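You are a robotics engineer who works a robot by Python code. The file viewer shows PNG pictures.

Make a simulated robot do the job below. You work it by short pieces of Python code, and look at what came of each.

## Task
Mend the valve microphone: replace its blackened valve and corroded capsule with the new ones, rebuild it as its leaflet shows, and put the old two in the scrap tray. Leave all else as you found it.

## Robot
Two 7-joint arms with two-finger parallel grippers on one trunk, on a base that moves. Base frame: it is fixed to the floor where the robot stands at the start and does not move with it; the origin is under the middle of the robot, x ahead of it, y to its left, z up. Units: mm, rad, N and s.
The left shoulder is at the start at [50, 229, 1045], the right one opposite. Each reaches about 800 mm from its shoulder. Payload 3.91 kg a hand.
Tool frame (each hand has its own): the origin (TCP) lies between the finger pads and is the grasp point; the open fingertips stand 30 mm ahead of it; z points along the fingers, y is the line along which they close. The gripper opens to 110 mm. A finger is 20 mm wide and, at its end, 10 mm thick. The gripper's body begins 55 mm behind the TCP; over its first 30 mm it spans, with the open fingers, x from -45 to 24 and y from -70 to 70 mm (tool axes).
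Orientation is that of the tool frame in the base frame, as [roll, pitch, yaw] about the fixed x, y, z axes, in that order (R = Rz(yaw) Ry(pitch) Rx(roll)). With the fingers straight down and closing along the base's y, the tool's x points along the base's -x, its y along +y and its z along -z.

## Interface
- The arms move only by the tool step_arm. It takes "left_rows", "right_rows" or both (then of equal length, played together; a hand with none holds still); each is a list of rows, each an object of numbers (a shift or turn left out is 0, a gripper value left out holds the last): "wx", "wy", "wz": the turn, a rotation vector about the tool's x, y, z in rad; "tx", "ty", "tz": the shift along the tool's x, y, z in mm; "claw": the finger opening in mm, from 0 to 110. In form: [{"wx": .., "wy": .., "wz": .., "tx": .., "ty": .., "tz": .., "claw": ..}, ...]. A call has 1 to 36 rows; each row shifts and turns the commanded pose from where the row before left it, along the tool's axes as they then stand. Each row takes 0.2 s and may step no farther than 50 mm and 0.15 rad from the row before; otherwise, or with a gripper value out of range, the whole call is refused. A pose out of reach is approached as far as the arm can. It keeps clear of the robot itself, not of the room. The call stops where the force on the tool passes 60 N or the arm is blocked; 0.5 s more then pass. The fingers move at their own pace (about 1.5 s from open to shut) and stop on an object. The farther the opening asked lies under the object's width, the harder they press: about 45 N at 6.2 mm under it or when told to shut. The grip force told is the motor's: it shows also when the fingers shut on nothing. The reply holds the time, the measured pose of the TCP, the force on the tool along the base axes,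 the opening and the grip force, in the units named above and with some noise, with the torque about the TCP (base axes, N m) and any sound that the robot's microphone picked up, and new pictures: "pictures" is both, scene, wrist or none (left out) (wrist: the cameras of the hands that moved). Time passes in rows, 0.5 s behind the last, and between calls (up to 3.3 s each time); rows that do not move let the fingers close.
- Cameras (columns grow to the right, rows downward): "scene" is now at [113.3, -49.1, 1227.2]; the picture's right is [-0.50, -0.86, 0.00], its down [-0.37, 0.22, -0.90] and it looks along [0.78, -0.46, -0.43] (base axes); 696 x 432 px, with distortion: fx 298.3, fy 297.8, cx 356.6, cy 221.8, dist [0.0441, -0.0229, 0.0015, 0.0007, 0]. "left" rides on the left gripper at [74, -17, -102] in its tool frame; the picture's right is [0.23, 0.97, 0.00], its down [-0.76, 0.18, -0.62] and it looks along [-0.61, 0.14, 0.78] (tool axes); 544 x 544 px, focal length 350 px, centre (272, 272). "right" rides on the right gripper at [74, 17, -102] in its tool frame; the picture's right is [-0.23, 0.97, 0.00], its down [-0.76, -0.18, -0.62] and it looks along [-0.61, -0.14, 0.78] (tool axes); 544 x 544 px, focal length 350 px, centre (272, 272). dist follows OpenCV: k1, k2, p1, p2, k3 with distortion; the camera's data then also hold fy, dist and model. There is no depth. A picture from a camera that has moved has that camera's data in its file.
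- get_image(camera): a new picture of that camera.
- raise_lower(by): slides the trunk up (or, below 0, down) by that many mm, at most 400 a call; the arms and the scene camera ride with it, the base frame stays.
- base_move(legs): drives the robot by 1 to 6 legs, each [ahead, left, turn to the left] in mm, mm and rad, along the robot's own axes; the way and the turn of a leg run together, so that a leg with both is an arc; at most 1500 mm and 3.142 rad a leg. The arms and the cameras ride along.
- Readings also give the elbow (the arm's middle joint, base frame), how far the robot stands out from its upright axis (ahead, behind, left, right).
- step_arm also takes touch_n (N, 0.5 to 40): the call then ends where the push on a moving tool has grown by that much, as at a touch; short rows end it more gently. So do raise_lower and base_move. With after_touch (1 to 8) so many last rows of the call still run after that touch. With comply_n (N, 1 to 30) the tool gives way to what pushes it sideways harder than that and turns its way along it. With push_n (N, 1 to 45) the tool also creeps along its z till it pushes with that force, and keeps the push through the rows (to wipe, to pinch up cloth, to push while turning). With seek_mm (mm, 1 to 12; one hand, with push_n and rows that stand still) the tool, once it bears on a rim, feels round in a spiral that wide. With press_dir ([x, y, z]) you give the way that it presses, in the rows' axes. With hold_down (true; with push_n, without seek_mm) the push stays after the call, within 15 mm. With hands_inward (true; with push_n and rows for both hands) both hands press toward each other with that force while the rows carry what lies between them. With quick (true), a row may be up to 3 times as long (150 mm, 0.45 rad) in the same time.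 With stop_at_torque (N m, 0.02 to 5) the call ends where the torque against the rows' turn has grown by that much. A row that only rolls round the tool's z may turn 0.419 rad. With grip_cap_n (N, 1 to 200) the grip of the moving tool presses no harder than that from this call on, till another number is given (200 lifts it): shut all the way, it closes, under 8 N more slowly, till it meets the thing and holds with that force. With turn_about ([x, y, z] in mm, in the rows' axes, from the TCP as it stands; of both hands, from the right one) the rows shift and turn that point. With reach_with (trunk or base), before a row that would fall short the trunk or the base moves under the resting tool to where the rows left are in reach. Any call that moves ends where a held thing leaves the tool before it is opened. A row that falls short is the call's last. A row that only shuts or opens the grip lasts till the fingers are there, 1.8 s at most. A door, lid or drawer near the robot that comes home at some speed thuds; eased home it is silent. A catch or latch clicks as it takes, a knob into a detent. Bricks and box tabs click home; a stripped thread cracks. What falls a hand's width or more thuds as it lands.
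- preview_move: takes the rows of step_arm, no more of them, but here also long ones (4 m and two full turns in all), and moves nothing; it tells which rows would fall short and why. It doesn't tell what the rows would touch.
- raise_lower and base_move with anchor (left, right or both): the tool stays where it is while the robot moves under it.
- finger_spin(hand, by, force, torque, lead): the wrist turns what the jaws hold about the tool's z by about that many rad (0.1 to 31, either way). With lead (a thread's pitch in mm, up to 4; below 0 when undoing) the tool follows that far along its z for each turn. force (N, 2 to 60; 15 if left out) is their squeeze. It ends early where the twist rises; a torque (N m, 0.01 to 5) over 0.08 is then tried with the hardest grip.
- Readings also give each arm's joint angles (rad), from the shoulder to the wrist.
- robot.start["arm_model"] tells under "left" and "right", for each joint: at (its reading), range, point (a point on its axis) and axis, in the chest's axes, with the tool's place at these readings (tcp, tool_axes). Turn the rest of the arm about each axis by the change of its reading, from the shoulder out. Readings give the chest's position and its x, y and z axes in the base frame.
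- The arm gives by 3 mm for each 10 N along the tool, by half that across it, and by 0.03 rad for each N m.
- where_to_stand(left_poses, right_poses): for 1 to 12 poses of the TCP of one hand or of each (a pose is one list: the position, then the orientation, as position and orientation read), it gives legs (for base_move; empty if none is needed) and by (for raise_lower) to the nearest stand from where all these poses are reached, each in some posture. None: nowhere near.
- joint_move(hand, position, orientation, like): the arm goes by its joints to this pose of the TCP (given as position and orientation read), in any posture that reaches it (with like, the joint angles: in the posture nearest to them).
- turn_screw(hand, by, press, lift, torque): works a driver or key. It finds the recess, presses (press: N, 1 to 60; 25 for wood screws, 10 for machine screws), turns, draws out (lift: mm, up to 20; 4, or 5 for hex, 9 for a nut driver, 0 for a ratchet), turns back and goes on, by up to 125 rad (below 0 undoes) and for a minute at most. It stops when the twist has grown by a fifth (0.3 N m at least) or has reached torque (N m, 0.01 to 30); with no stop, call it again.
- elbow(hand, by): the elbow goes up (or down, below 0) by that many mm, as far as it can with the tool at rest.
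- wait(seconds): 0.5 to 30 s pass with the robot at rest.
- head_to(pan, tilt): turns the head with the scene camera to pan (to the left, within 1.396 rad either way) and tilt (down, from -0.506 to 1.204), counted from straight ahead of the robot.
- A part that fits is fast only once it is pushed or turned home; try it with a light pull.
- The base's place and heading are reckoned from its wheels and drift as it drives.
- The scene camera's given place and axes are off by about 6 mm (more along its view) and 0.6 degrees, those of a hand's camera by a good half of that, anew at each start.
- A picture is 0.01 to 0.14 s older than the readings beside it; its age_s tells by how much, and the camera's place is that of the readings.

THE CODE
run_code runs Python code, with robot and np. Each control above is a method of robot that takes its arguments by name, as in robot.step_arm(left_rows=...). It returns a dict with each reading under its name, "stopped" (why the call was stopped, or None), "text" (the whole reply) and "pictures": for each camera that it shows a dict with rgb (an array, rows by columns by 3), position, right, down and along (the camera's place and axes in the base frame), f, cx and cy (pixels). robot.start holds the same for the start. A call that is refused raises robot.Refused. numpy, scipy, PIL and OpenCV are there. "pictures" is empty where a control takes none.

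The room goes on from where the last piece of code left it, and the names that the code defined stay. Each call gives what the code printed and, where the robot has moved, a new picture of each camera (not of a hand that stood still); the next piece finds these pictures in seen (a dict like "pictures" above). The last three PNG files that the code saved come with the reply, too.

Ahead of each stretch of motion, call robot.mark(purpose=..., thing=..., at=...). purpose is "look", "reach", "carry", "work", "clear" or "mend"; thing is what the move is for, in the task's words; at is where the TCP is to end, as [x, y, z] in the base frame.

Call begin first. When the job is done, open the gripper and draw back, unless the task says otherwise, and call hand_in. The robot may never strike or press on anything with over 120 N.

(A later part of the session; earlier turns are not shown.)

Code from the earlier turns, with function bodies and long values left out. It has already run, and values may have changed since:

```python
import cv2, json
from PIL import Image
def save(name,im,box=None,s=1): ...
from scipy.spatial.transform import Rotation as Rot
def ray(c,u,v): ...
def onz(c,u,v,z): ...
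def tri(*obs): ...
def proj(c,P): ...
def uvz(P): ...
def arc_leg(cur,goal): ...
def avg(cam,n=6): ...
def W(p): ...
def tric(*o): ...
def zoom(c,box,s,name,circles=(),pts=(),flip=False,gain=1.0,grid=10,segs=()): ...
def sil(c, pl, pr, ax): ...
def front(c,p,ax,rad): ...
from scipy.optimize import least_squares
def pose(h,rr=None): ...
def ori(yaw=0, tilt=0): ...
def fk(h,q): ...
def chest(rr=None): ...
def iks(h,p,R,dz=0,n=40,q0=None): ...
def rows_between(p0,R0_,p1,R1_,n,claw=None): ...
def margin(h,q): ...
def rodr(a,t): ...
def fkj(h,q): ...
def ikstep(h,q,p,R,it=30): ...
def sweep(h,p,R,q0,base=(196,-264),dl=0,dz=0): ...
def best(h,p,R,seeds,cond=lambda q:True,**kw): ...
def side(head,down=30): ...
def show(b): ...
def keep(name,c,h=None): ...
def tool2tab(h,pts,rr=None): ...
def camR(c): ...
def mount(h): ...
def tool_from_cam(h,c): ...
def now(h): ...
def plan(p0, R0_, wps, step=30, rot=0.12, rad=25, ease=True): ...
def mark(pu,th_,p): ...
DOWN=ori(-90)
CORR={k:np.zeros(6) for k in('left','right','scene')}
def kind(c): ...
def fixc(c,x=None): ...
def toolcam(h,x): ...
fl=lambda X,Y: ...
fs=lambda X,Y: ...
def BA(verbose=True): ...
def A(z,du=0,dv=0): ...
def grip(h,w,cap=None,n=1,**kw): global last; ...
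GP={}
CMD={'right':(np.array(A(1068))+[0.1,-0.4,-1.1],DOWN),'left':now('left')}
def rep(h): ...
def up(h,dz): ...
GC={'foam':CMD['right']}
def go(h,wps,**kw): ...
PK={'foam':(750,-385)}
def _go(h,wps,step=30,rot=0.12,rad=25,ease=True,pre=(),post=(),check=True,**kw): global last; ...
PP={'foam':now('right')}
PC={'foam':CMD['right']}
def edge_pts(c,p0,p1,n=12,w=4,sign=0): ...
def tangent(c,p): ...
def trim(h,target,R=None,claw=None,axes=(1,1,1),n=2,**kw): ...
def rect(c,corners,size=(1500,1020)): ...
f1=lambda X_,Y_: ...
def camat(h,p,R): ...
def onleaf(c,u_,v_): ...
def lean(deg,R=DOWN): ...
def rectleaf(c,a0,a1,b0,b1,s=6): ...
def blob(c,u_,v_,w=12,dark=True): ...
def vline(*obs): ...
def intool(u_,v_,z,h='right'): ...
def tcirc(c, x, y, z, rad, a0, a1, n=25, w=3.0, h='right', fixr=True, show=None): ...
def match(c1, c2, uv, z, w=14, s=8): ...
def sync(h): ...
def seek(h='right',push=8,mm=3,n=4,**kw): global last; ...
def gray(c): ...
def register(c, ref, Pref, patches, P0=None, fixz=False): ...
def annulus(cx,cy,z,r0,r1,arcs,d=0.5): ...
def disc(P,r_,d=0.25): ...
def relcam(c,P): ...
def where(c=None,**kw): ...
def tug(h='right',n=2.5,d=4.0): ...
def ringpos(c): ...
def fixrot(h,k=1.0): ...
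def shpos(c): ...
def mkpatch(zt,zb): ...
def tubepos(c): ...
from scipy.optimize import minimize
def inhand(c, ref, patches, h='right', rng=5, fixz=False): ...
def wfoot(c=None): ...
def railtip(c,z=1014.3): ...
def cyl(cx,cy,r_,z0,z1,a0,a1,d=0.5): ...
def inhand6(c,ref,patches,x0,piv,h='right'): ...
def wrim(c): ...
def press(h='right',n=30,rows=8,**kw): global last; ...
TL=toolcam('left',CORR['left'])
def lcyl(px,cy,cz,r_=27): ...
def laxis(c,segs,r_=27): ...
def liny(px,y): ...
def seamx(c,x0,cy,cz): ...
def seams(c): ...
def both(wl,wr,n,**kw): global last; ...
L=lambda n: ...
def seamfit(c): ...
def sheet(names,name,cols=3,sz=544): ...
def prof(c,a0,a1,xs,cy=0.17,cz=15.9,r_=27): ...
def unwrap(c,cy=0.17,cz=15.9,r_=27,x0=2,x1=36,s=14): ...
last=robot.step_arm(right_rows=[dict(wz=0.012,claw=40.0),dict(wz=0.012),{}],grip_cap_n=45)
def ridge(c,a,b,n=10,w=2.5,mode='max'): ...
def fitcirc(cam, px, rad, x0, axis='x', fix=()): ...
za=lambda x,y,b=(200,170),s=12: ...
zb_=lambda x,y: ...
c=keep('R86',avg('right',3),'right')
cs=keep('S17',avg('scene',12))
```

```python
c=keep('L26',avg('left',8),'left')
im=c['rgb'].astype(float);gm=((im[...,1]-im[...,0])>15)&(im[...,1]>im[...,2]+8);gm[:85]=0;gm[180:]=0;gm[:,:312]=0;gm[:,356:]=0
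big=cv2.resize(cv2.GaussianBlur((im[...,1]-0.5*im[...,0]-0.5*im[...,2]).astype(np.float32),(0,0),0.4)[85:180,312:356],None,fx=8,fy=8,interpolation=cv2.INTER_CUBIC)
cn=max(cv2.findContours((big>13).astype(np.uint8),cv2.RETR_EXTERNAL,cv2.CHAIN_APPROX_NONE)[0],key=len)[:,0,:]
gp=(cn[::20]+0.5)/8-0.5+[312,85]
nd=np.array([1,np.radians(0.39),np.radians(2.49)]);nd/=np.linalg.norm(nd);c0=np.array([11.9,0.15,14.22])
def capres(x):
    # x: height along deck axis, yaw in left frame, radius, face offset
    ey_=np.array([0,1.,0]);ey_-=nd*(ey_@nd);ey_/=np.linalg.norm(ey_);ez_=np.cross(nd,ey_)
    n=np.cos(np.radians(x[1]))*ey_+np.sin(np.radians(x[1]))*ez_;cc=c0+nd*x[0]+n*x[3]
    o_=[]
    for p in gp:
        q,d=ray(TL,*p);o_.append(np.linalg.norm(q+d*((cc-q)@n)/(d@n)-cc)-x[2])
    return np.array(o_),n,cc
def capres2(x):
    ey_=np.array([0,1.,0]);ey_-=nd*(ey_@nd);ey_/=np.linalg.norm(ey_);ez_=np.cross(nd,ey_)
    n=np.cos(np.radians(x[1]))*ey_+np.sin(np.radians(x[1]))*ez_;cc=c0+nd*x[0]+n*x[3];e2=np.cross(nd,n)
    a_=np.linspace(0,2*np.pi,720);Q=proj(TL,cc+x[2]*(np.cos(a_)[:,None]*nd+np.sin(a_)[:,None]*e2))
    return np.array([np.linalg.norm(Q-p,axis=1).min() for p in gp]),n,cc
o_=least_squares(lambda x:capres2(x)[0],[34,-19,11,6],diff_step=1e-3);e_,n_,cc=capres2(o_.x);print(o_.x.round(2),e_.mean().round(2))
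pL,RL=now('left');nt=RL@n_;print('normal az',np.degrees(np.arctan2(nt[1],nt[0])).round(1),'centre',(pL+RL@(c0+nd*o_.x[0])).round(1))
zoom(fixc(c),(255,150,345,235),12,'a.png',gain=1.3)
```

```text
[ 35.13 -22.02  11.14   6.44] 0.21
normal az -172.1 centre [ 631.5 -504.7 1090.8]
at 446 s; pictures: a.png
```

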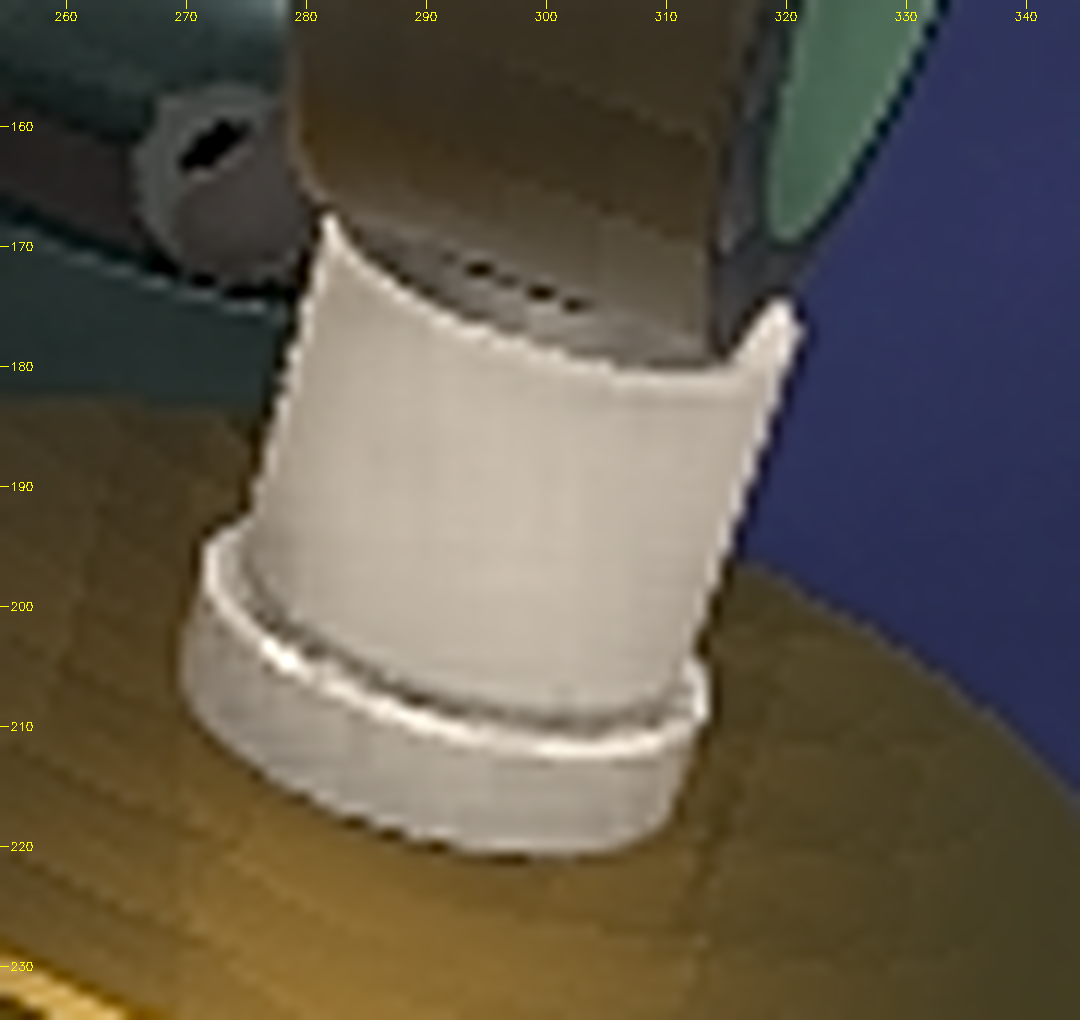

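```python
yawR=lambda d,R=DOWN:Rot.from_euler('z',d,degrees=True).as_matrix()@R
RC=yawR(8)@Rot.from_rotvec([0,np.radians(0.8),0]).as_matrix()
mark('clear','inner screen',(700,-628,965))
grip('right',58)
p_=CMD['right'][0]
mark('reach','corroded capsule',(631,-503,1110))
go('right',[(p_+[0,0,70],DOWN,58),((685,-600,1120),yawR(4),36),((633,-515,1175),RC,30),((632.5,-501,1142),RC,30)],step=40,rad=35)
c=keep('R87',avg('right',4),'right')
print(tcirc(c,0,0,86.5,27,-80,30,w=3))
zoom(fixc(c),(200,90,340,260),7,'a.png',gain=1.3,circles=[(631.3,-502.6,1055.6,26.6)],pts=[(631.3,-503.3,1104.5)])
```

```text
right t 446.5 p [ 699.5 -630.3  898.3] rd [ 699.7 -629.7  898.1] F [ 0.1  0.1 -0.9] T [-0.01  0.    0.02] w 58.5 g 0.0 elb [ 423. -725. 1159.] chz 1044.2 stop None
right t 449.2 p [ 631.5 -503.4 1142.1] rd [ 631.  -502.7 1141.7] F [-0.3  0.2  0.2] T [ 0.01 -0.   -0.02] w 31.3 g 0.0 elb [ 382. -657. 1269.] chz 1044.2 stop None
   err [-1.  -2.4  0.1] [-0.15 -0.24 -0.02]
[-0.09 -0.21 27.    0.19]
at 449 s; pictures: scene, right, a.png
```

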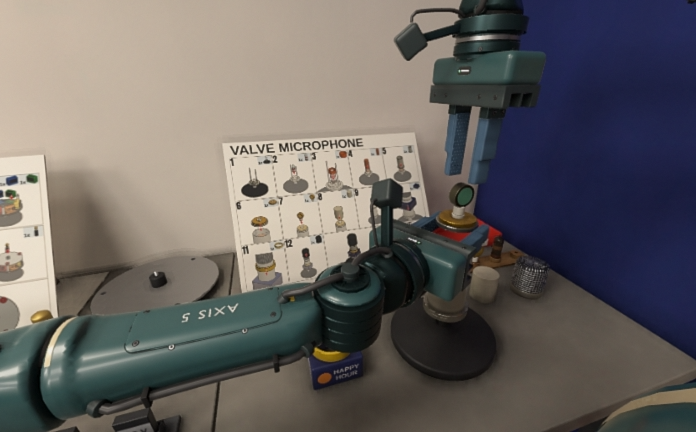

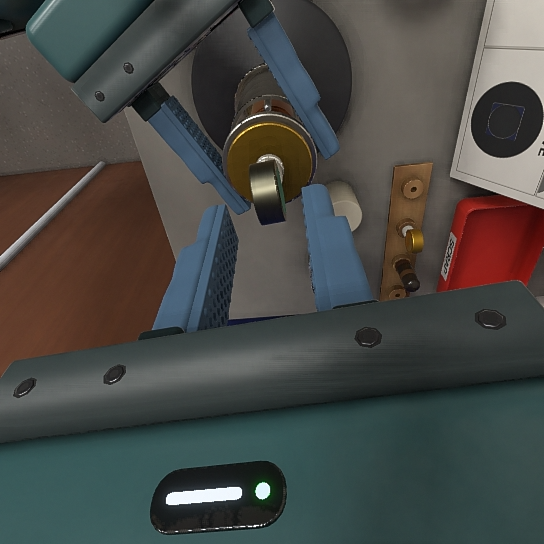

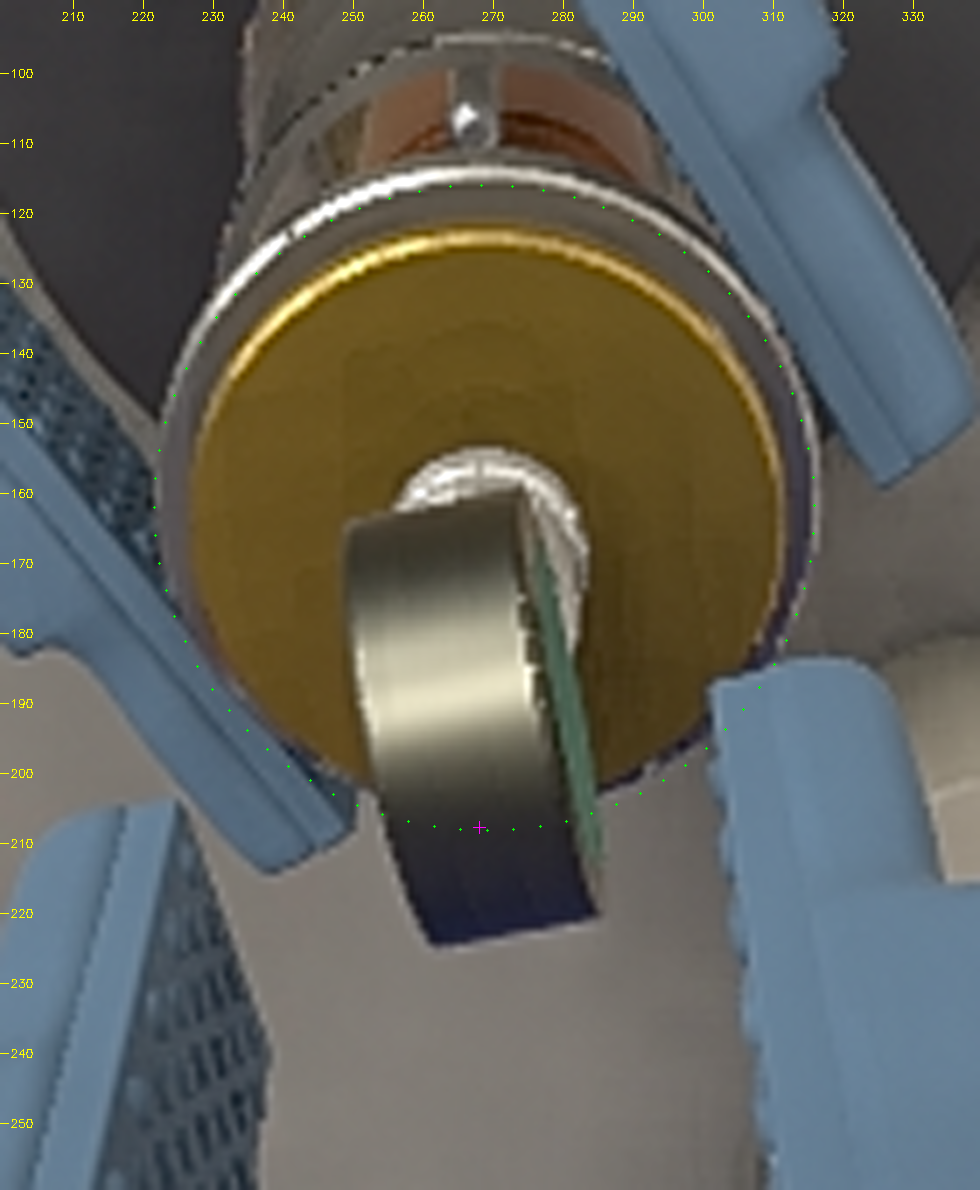

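```python
TR=toolcam('right',CORR['right'])
def capfit(c,x0,show=None,rad=13.9,half=5.6,free=(0,1,3)):
    # x: centre x,y,z (tool), yaw about tool z (deg); maximise edge strength on the disc's outline
    g=cv2.GaussianBlur(c['rgb'].astype(np.float32),(0,0),0.6)
    G=np.sqrt((cv2.Sobel(g,-1,1,0)**2+cv2.Sobel(g,-1,0,1)**2).sum(2))**0.5
    cam=np.array(TR['position'])
    def pts(x):
        a=np.radians(x[3]);n=np.array([-np.sin(a),np.cos(a),0]);e=np.array([np.cos(a),np.sin(a),0]);z=np.array([0,0,1.]);cc=np.array(x[:3]);r_=x[4];h_=x[5]
        d=cam-cc;a0=np.arctan2(d@z,d@e);da=np.arccos(r_/np.hypot(d@e,d@z));P=[]
        for s in(-1,1):
            t=np.linspace(-h_*0.8,h_*0.8,14);P.append(cc+r_*(np.cos(a0+s*da)*e+np.sin(a0+s*da)*z)+t[:,None]*n)
            b=a0+np.linspace(-da,da,30)*0.95;P.append(cc+s*h_*n+r_*(np.cos(b)[:,None]*e+np.sin(b)[:,None]*z))
        return np.vstack(P)
    x0=np.r_[x0,rad,half].astype(float);free=list(free)
    def full(y): x=x0.copy();x[free]=y;return x
    def f(y):
        q=proj(TR,pts(full(y))).astype(np.float32);return -cv2.remap(G,q[None,:,0],q[None,:,1],cv2.INTER_LINEAR).mean()
    rs=np.random.RandomState(0)
    o_=min((minimize(f,s,method='Nelder-Mead',options=dict(initial_simplex=np.vstack([s,s+0.5*np.eye(len(s))]))) for s in [x0[free]+rs.randn(len(free))*0.7 for _ in range(14)]),key=lambda o:o.fun)
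    x=full(o_.x)
    if show:
        q=proj(TR,pts(x));x0_,y0_=(q.min(0)-25).astype(int);x1_,y1_=(q.max(0)+25).astype(int)
        im=zoom(fixc(c),(x0_,y0_,x1_,y1_),8,show,gain=1.3)
        for p in q: cv2.circle(im,(int((p[0]+.5-x0_)*8),int((p[1]+.5-y0_)*8)),1,(255,0,0),-1)
        Image.fromarray(im).save(show)
    return x.round(2),round(-o_.fun,2)
print(capfit(L('R87'),[0,0,51.3,0],'a.png',free=(0,1,3,4,5)))
Rn=now('right')[1];print(np.degrees(np.arctan2(Rn[1,1],Rn[0,1])))
```

```text
(array([-3.81, -0.91, 51.3 , -2.57, 10.89,  5.9 ]), np.float64(19.14))
7.978003506130231
at 449 s; pictures: a.png
```

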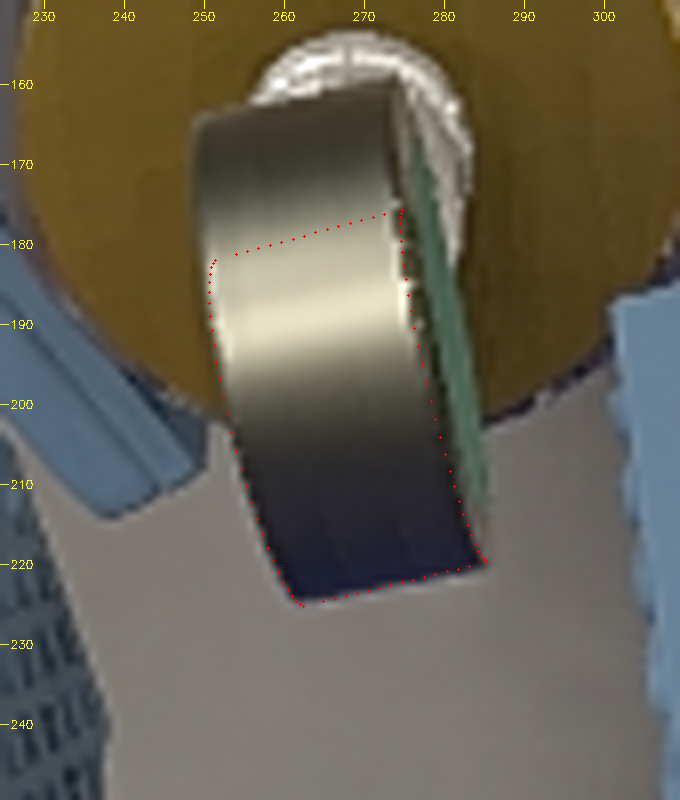

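```python
print(capfit(L('R87'),[0.3,-0.5,51.3,0],'a.png',rad=15,half=6,free=(0,1,3)))
print(capfit(L('R87'),[0.3,-0.5,51.3,0],'b.png',rad=15,half=6,free=(0,1,2,3)))
```

```text
(array([ 0.63, -0.02, 51.3 ,  2.12, 15.  ,  6.  ]), np.float64(17.71))
(array([-0.9 , -0.6 , 54.46,  0.92, 15.  ,  6.  ]), np.float64(18.34))
at 449 s; pictures: a.png, b.png
```

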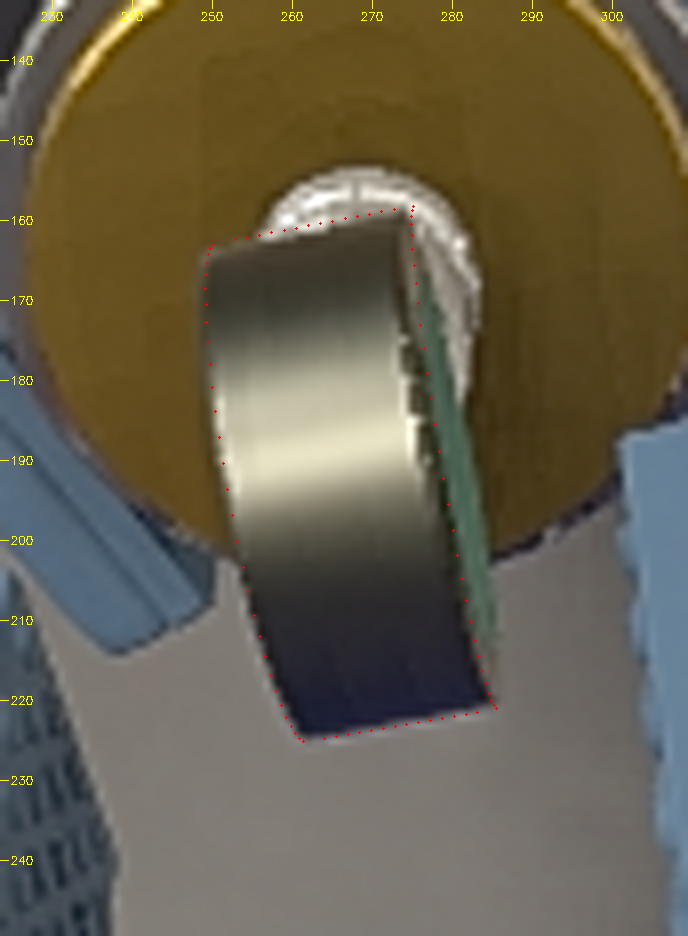

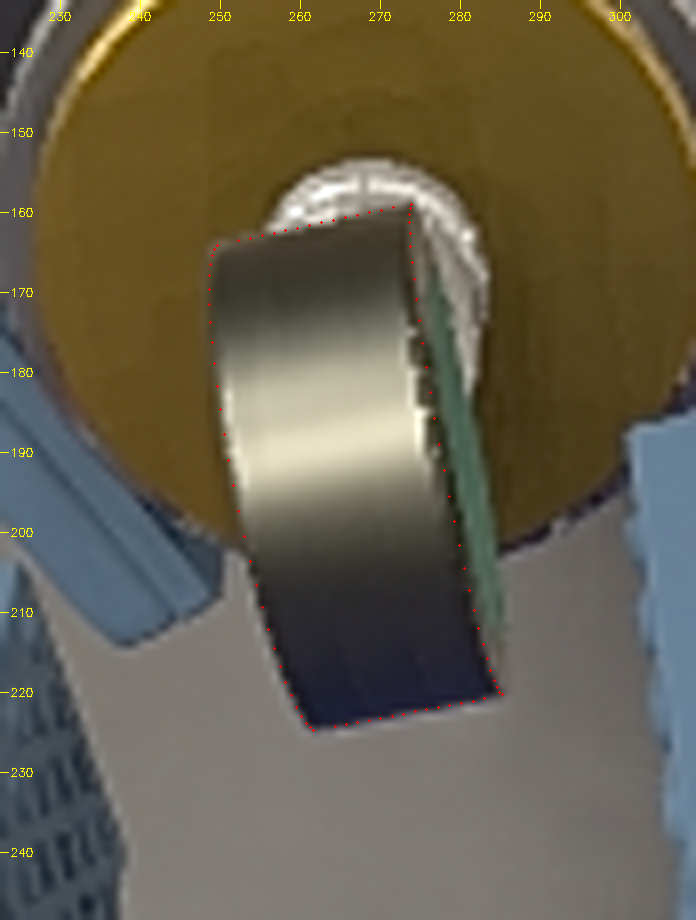

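```python
RC=yawR(7.5)@Rot.from_rotvec([0,np.radians(0.8),0]).as_matrix()
go('right',[((632.3,-499.8,1110),RC,24)],step=10)
c=keep('R88',avg('right',4),'right')
print(tcirc(c,0,0,54.5,27,-80,30,w=2),capfit(c,[0,0,21,0],'a.png',rad=14.7,half=5.9,free=(0,1,3)))
```

```text
right t 450.7 p [ 630.8 -501.1 1110.6] rd [ 630.2 -501.6 1109.8] F [ 0.3  0.3 -0.4] T [-0.02  0.05  0.  ] w 25.7 g 0.1 elb [ 382. -672. 1260.] chz 1044.2 stop None
   err [-1.5 -1.3  0.6] [ 0.13 -0.21  0.06]
[-1.66  0.49 27.    0.13] (array([-2.97, -0.35, 21.  , -0.45, 14.7 ,  5.9 ]), np.float64(16.4))
at 451 s; pictures: scene, right, a.png
```

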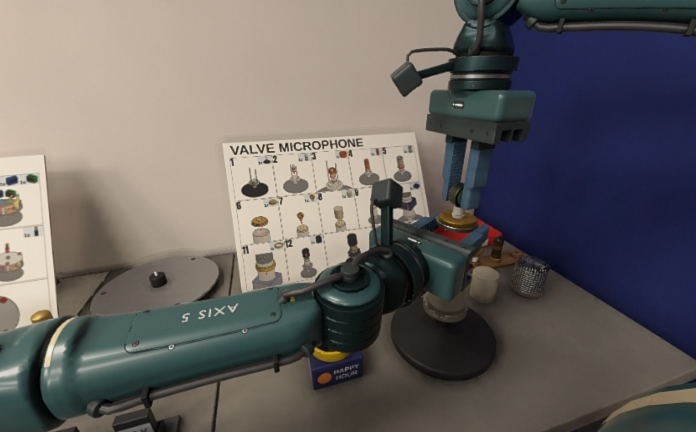

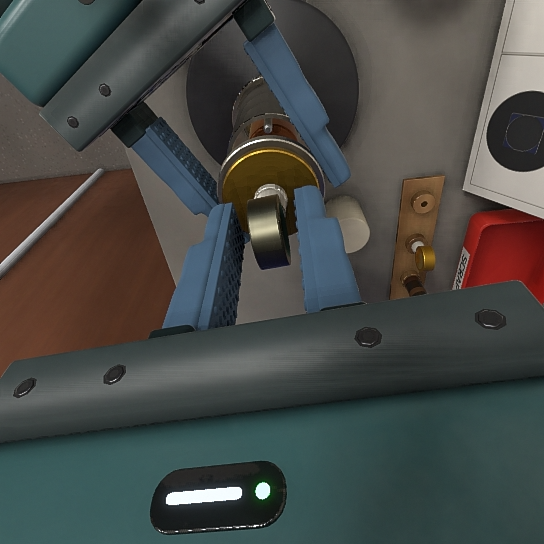

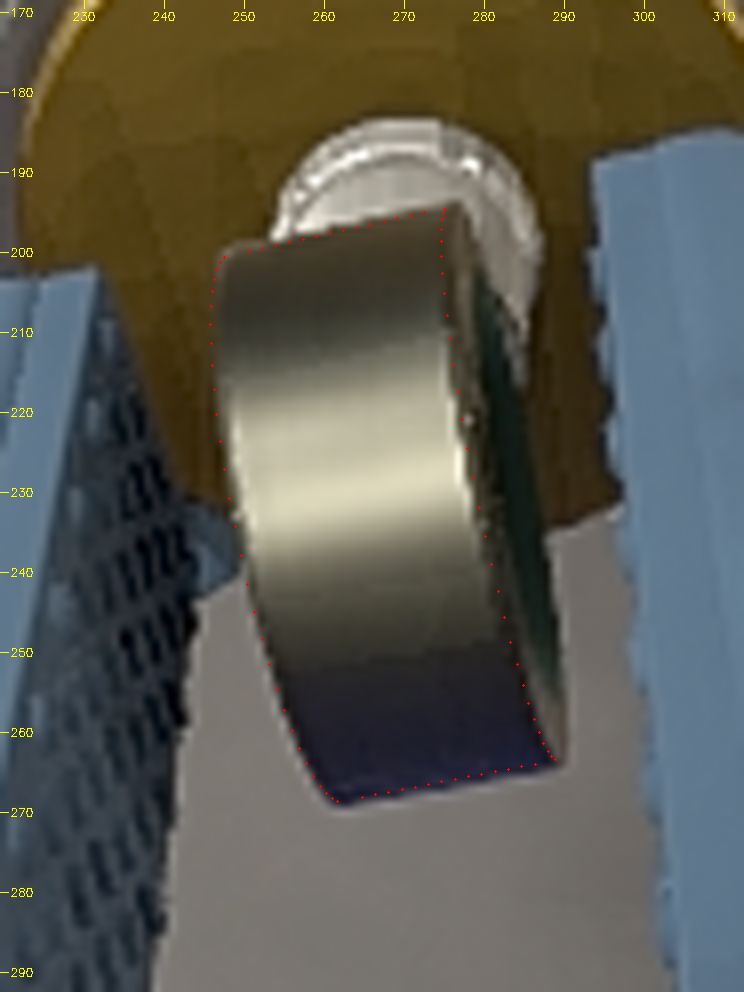

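```python
grip('right',4,cap=28,n=2)
c=keep('R89',avg('right',4),'right');GP['oldcap']=now('right');GC['oldcap']=CMD['right']
mark('work','corroded capsule',up('right',16))
go('right',[(up('right',16)+[0,-0.3,0],)],step=1.0,ease=False,touch_n=16,check=False)
rep('left')
c=keep('L27',avg('left',6),'left');zoom(fixc(c),(200,90,400,290),5,'a.png',gain=1.3)
c=keep('R90',avg('right',4),'right')
```

```text
right t 451.9 p [ 631.2 -501.1 1110.5] rd [ 630.6 -501.6 1109.8] F [ 0.9  0.4 -0.4] T [-0.02  0.03  0.  ] w 11.3 g 26.2 elb [ 382. -672. 1260.] chz 1044.2 stop None
right t 455.5 p [ 632.2 -502.3 1124.8] rd [ 631.6 -501.1 1124.5] F [-0.1  0.8 -0.1] T [-0.02  0.01  0.03] w 11.3 g 26.0 elb [ 382. -666. 1264.] chz 1044.2 stop None
   > heard: pop
   err [-0.1 -2.2 -1.2] [ 0.1  -0.16 -0.1 ]
left t 455.5 p [ 624.6 -491.8 1043.5] rd [ 625.5 -491.1 1042.7] F [ 0.3 -0.2 -1. ] T [0.   0.01 0.01] w 52.2 g 45.0 elb [ 500.  -28. 1046.] chz 1044.2 stop None
   > heard: pop
at 456 s; pictures: scene, right, a.png
```

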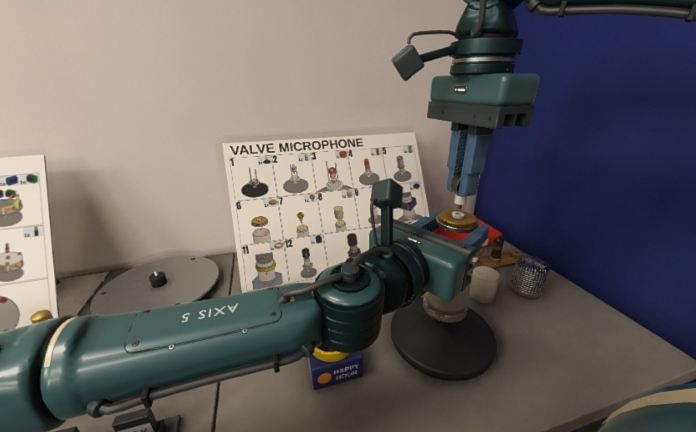

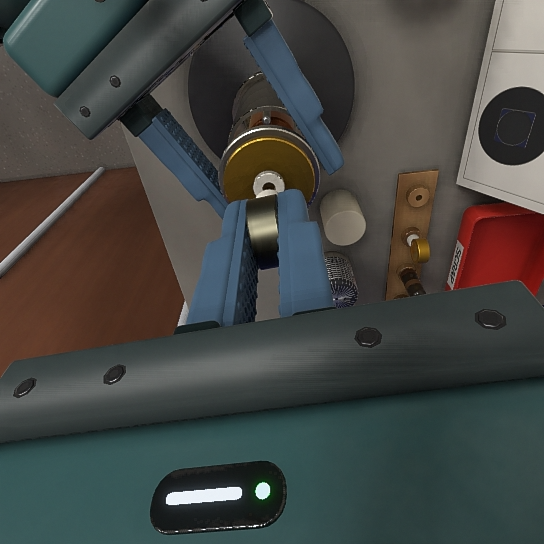

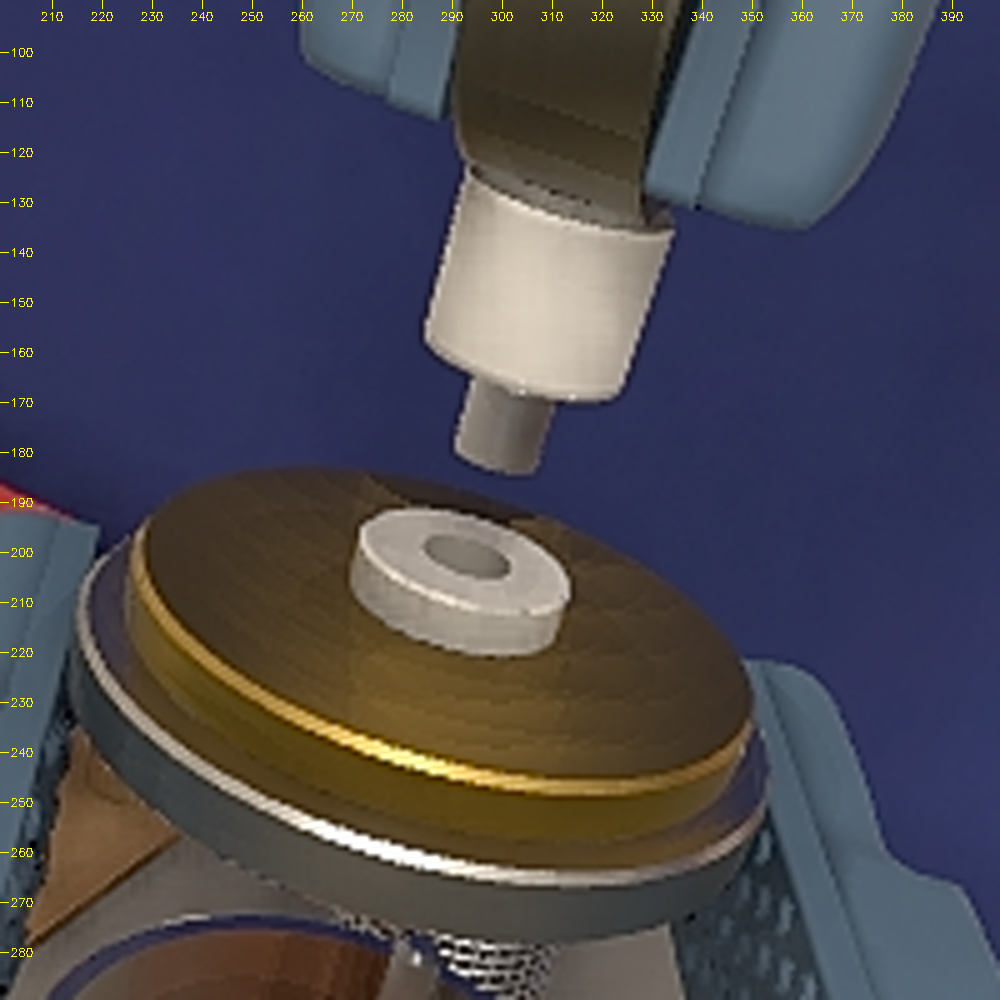

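```python
print(tcirc(L('R89'),-1.7,0.3,54.5,27,-80,30,w=1.5),capfit(L('R89'),[-2.5,0,20.5,0],None,rad=14.7,half=5.9,free=(0,1,3)))
RC2=DOWN@Rot.from_rotvec([0,np.radians(-0.5),0]).as_matrix()
mark('carry','corroded capsule',(789,-618.5,911))
go('right',[(up('right',25),RC),((720,-570,1120),yawR(3)),((789,-618,1000),RC2),((789,-618,930),RC2)],step=40,rad=50)
c=keep('R91',avg('right',4),'right')
zoom(fixc(c),(200,130,340,290),7,'a.png',gain=1.3,circles=[(789,-620.3,864.6,12),(789,-620.3,864.6,3.3)])
```

```text
[-2.54 -0.2  27.    0.08] (array([-2.47, -0.58, 20.5 ,  2.42, 14.7 ,  5.9 ]), np.float64(13.72))
right t 458.1 p [ 789.9 -620.9  930.8] rd [ 790.  -620.4  929.8] F [-0.4 -0.1  0.2] T [ 0.    0.02 -0.04] w 11.3 g 26.3 elb [ 494. -656. 1184.] chz 1044.2 stop None
   err [ 0.9 -2.9  0.8] [ 0.3  -0.23  0.05]
at 458 s; pictures: scene, right, a.png
```

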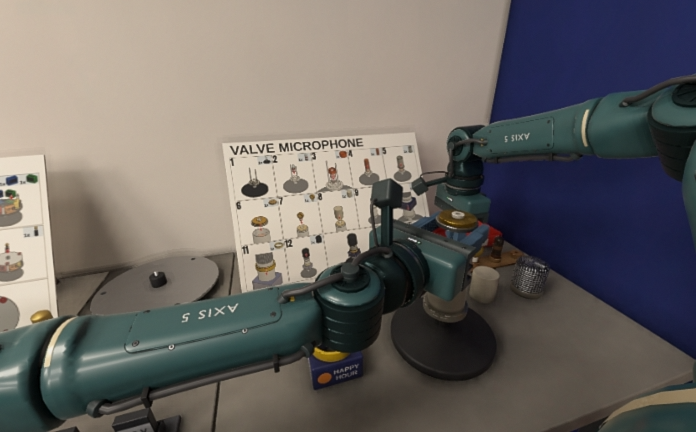

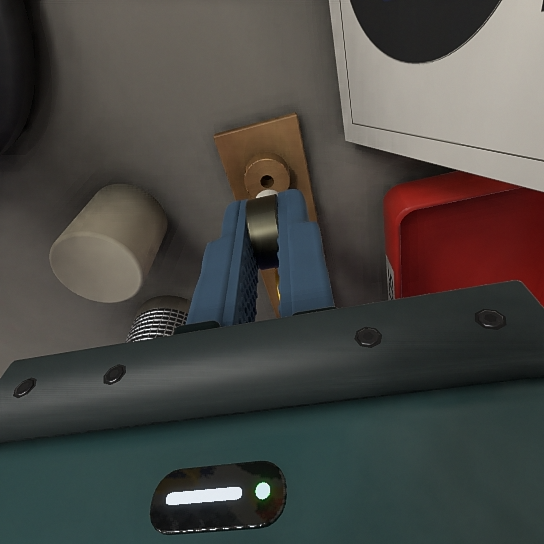

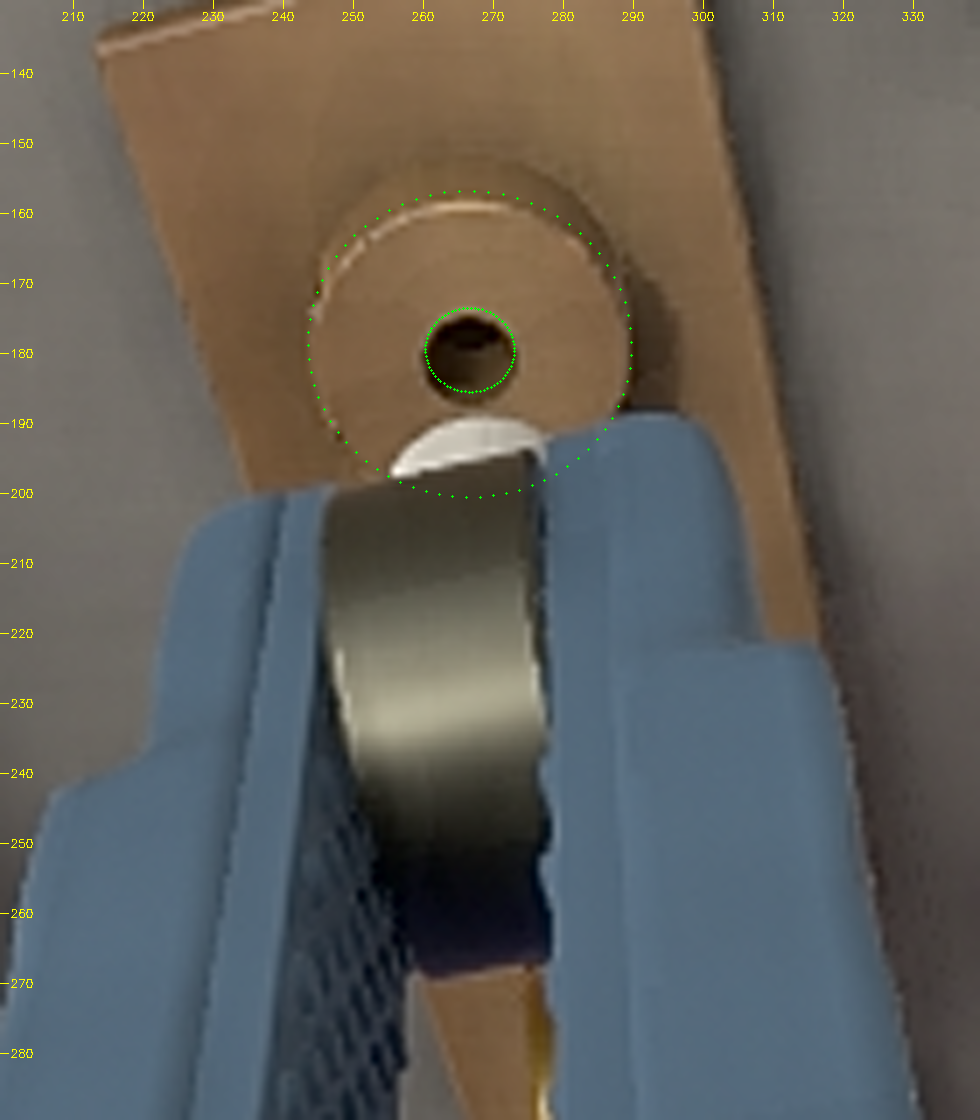

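```python
PIN=np.array([-2.5,-0.2,53.0])
def overhole(c,ztop,pin,rad=3.3,a=(-110,110),w=1.5,guess=None):
    p,R=tool_from_cam('right',c);zt=(p[2]+c['tool'][0][2])/2-ztop
    g_=guess if guess is not None else pin[:2]
    h_=tcirc(c,g_[0],g_[1],zt,rad,a[0],a[1],w=w);d=R@(np.array([h_[0],h_[1],zt])-pin);print('   hole',h_,'zt',round(zt,1),'move',d.round(2));return d
g_=intool(266.5,181,65.7);print(g_)
d=overhole(L('R91'),864.6,PIN,guess=g_)
go('right',[(CMD['right'][0]+[0.8*d[0],0.8*d[1],-10],)],step=3,ease=False)
c=keep('R92',avg('right',4),'right')
d=overhole(c,864.6,PIN,rad=11.7,a=(-75,75))
zoom(fixc(c),(220,140,320,240),9,'a.png',gain=1.3)
```

```text
[ 0.379 -1.325 65.7  ]
   hole [ 0.45 -1.29  3.3   0.12] zt 65.7 move [ -1.04   2.9  -12.71]
right t 459.4 p [ 788.2 -617.7  921.2] rd [ 788.1 -617.8  919.3] F [0.7 0.6 1. ] T [0.03 0.02 0.  ] w 11.3 g 26.0 elb [ 500. -658. 1185.] chz 1044.2 stop None
   err [-0.  -2.   1.2] [ 0.32 -0.29  0.04]
   hole [-1.35  0.8  11.7   0.18] zt 55.6 move [ 1.01  1.14 -2.62]
at 459 s; pictures: scene, right, a.png
```

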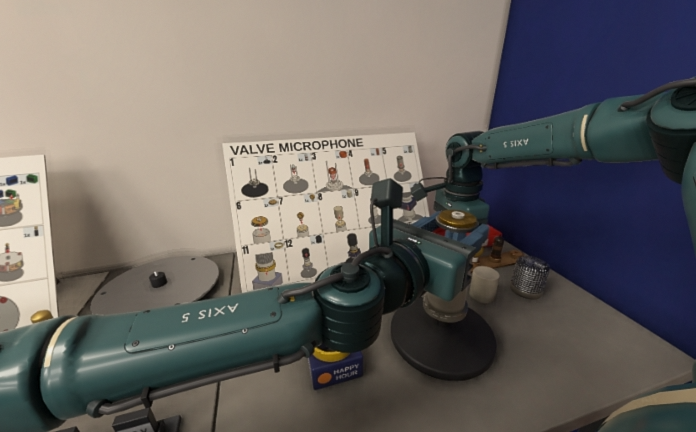

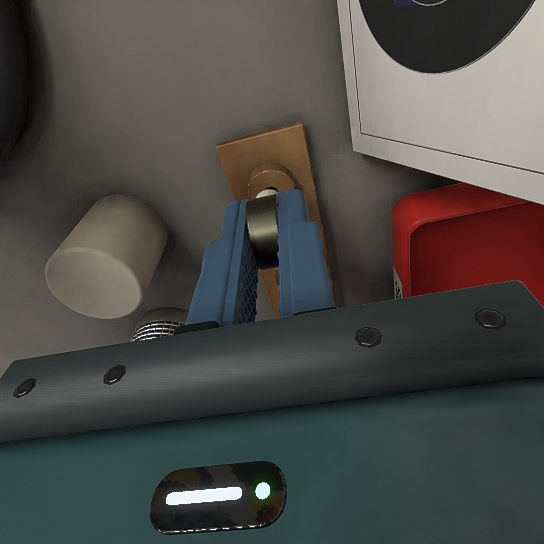

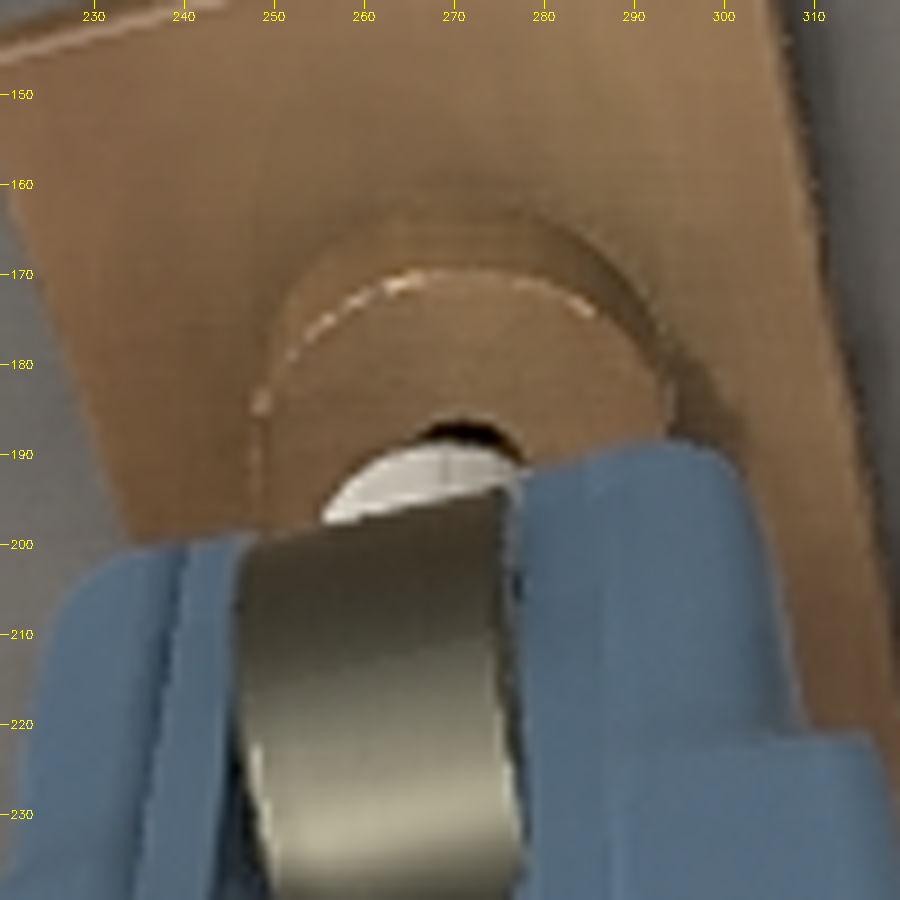

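```python
p_=CMD['right'][0]+[0.6,0.7,-1]
go('right',[(p_,),(p_+[0,0,-11],)],step=1.2,rad=0.3,ease=False,touch_n=2.5,check=False)
z_=(now('right')[0][2]+pose('right')[0][2])/2;print(z_)
if z_>914.5: seek(push=6,mm=2)
c=keep('R93',avg('right',4),'right')
d=overhole(c,864.6,PIN,rad=11.7,a=(-75,75))
zoom(fixc(c),(220,150,320,250),9,'a.png',gain=1.3)
```

```text
right t 461.1 p [ 787.7 -616.6  916.8] rd [ 789.8 -615.9  916.7] F [0.7 0.4 0.5] T [-0.01 -0.02 -0.01] w 11.3 g 25.8 elb [ 502. -658. 1180.] chz 1044.2 stop stopped in row 6 (right hand): the force on the tool changed by as much as was asked; the commanded pose now lies on the row's line, as far along as the tool got
   > stopped in row 6 (right hand): the force on the tool changed by as much as was asked; the commanded pose now lies on the row's line, as far along as the tool got
916.7443115161368
right t 465.6 p [ 788.8 -620.1  909.9] rd [ 789.2 -619.   910. ] F [-1.1 -0.6  2.1] T [-0.03  0.01 -0.03] w 11.3 g 25.5 elb [ 498. -660. 1176.] chz 1044.1 stop stopped in row 4 (right hand): it sank and bears again, or is held from two sides; the commanded pose is now the measured one
   > the right tool went since the first touch: [0.9, -1.9, -6.9]
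   > stopped in row 4 (right hand): it sank and bears again, or is held from two sides; the commanded pose is now the measured one
   rot err [ 0.62 -0.57 -0.03]
   hole [-0.95 -0.15 11.7   0.14] zt 45.3 move [-0.03  1.53  7.67]
at 466 s; pictures: scene, right, a.png
```

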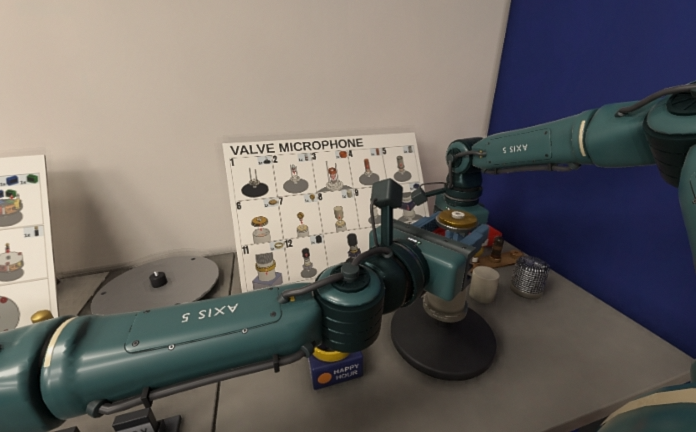

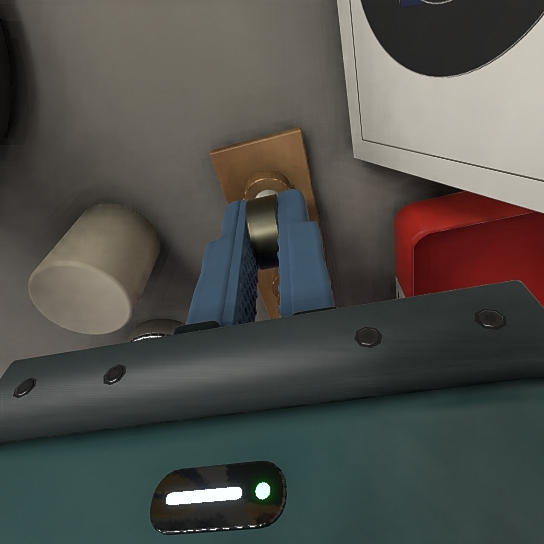

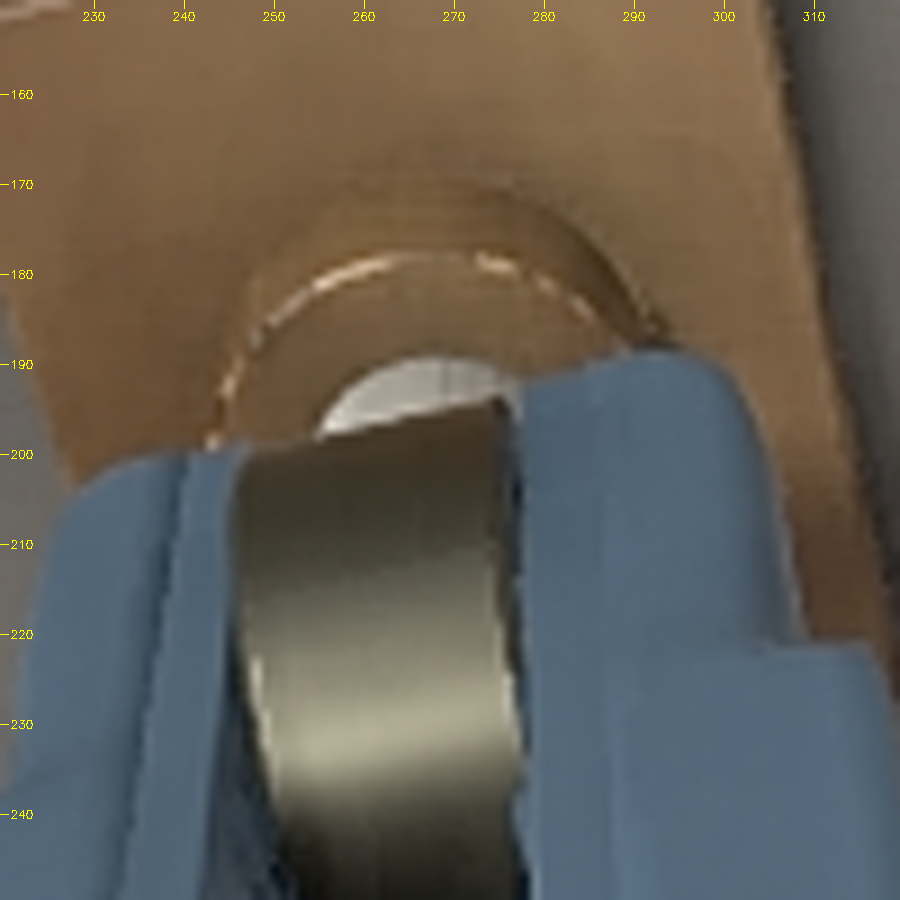

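```python
PC['oldcap']=CMD['right'];PP['oldcap']=now('right')
a=zoom(fixc(L('L5')),(230,100,450,260),4,'a.png',gain=1.4)
b=zoom(fixc(L('L9')),(190,200,410,360),4,'a.png',gain=1.4)
c_=zoom(fixc(L('L11')),(190,200,410,360),4,'a.png',gain=1.4)
d_=zoom(fixc(L('L8')),(190,120,410,280),4,'a.png',gain=1.4)
Image.fromarray(np.vstack([np.hstack([a,b]),np.hstack([c_,d_])])).save('a.png')
ims=[zoom(fixc(L(n)),(200,110,340,200),5,'b.png',gain=1.4) for n in('R9','R62','R64','R65','R66','R67')]
Image.fromarray(np.vstack([np.hstack(ims[i:i+2]) for i in(0,2,4)])).save('b.png')
for n in('R9','R10','R11','R62','R63','R64','R65','R66','R67'): print(n,tool_from_cam('right',L(n))[0].round(1),L(n)['tool'][0].round(1))
```

```text
R9 [ 630.8 -501.9 1053.7] [ 631.5 -503.2 1053.6]
R10 [ 633.1 -502.  1054.3] [ 632.3 -503.4 1053.3]
R11 [ 633.6 -502.1 1065.6] [ 634.6 -502.  1065.4]
R62 [ 633.7 -502.2 1065.2] [ 633.3 -502.4 1065. ]
R63 [ 632.2 -503.2 1065.3] [ 632.3 -502.9 1064.8]
R64 [ 631.9 -502.2 1059.1] [ 631.7 -503.2 1060.2]
R65 [ 631.7 -503.  1057.7] [ 631.6 -502.4 1057.2]
R66 [ 631.2 -502.4 1059. ] [ 631.6 -502.7 1057.2]
R67 [ 631.7 -502.7 1059.7] [ 631.8 -503.2 1059.8]
at 466 s; pictures: a.png, b.png
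```

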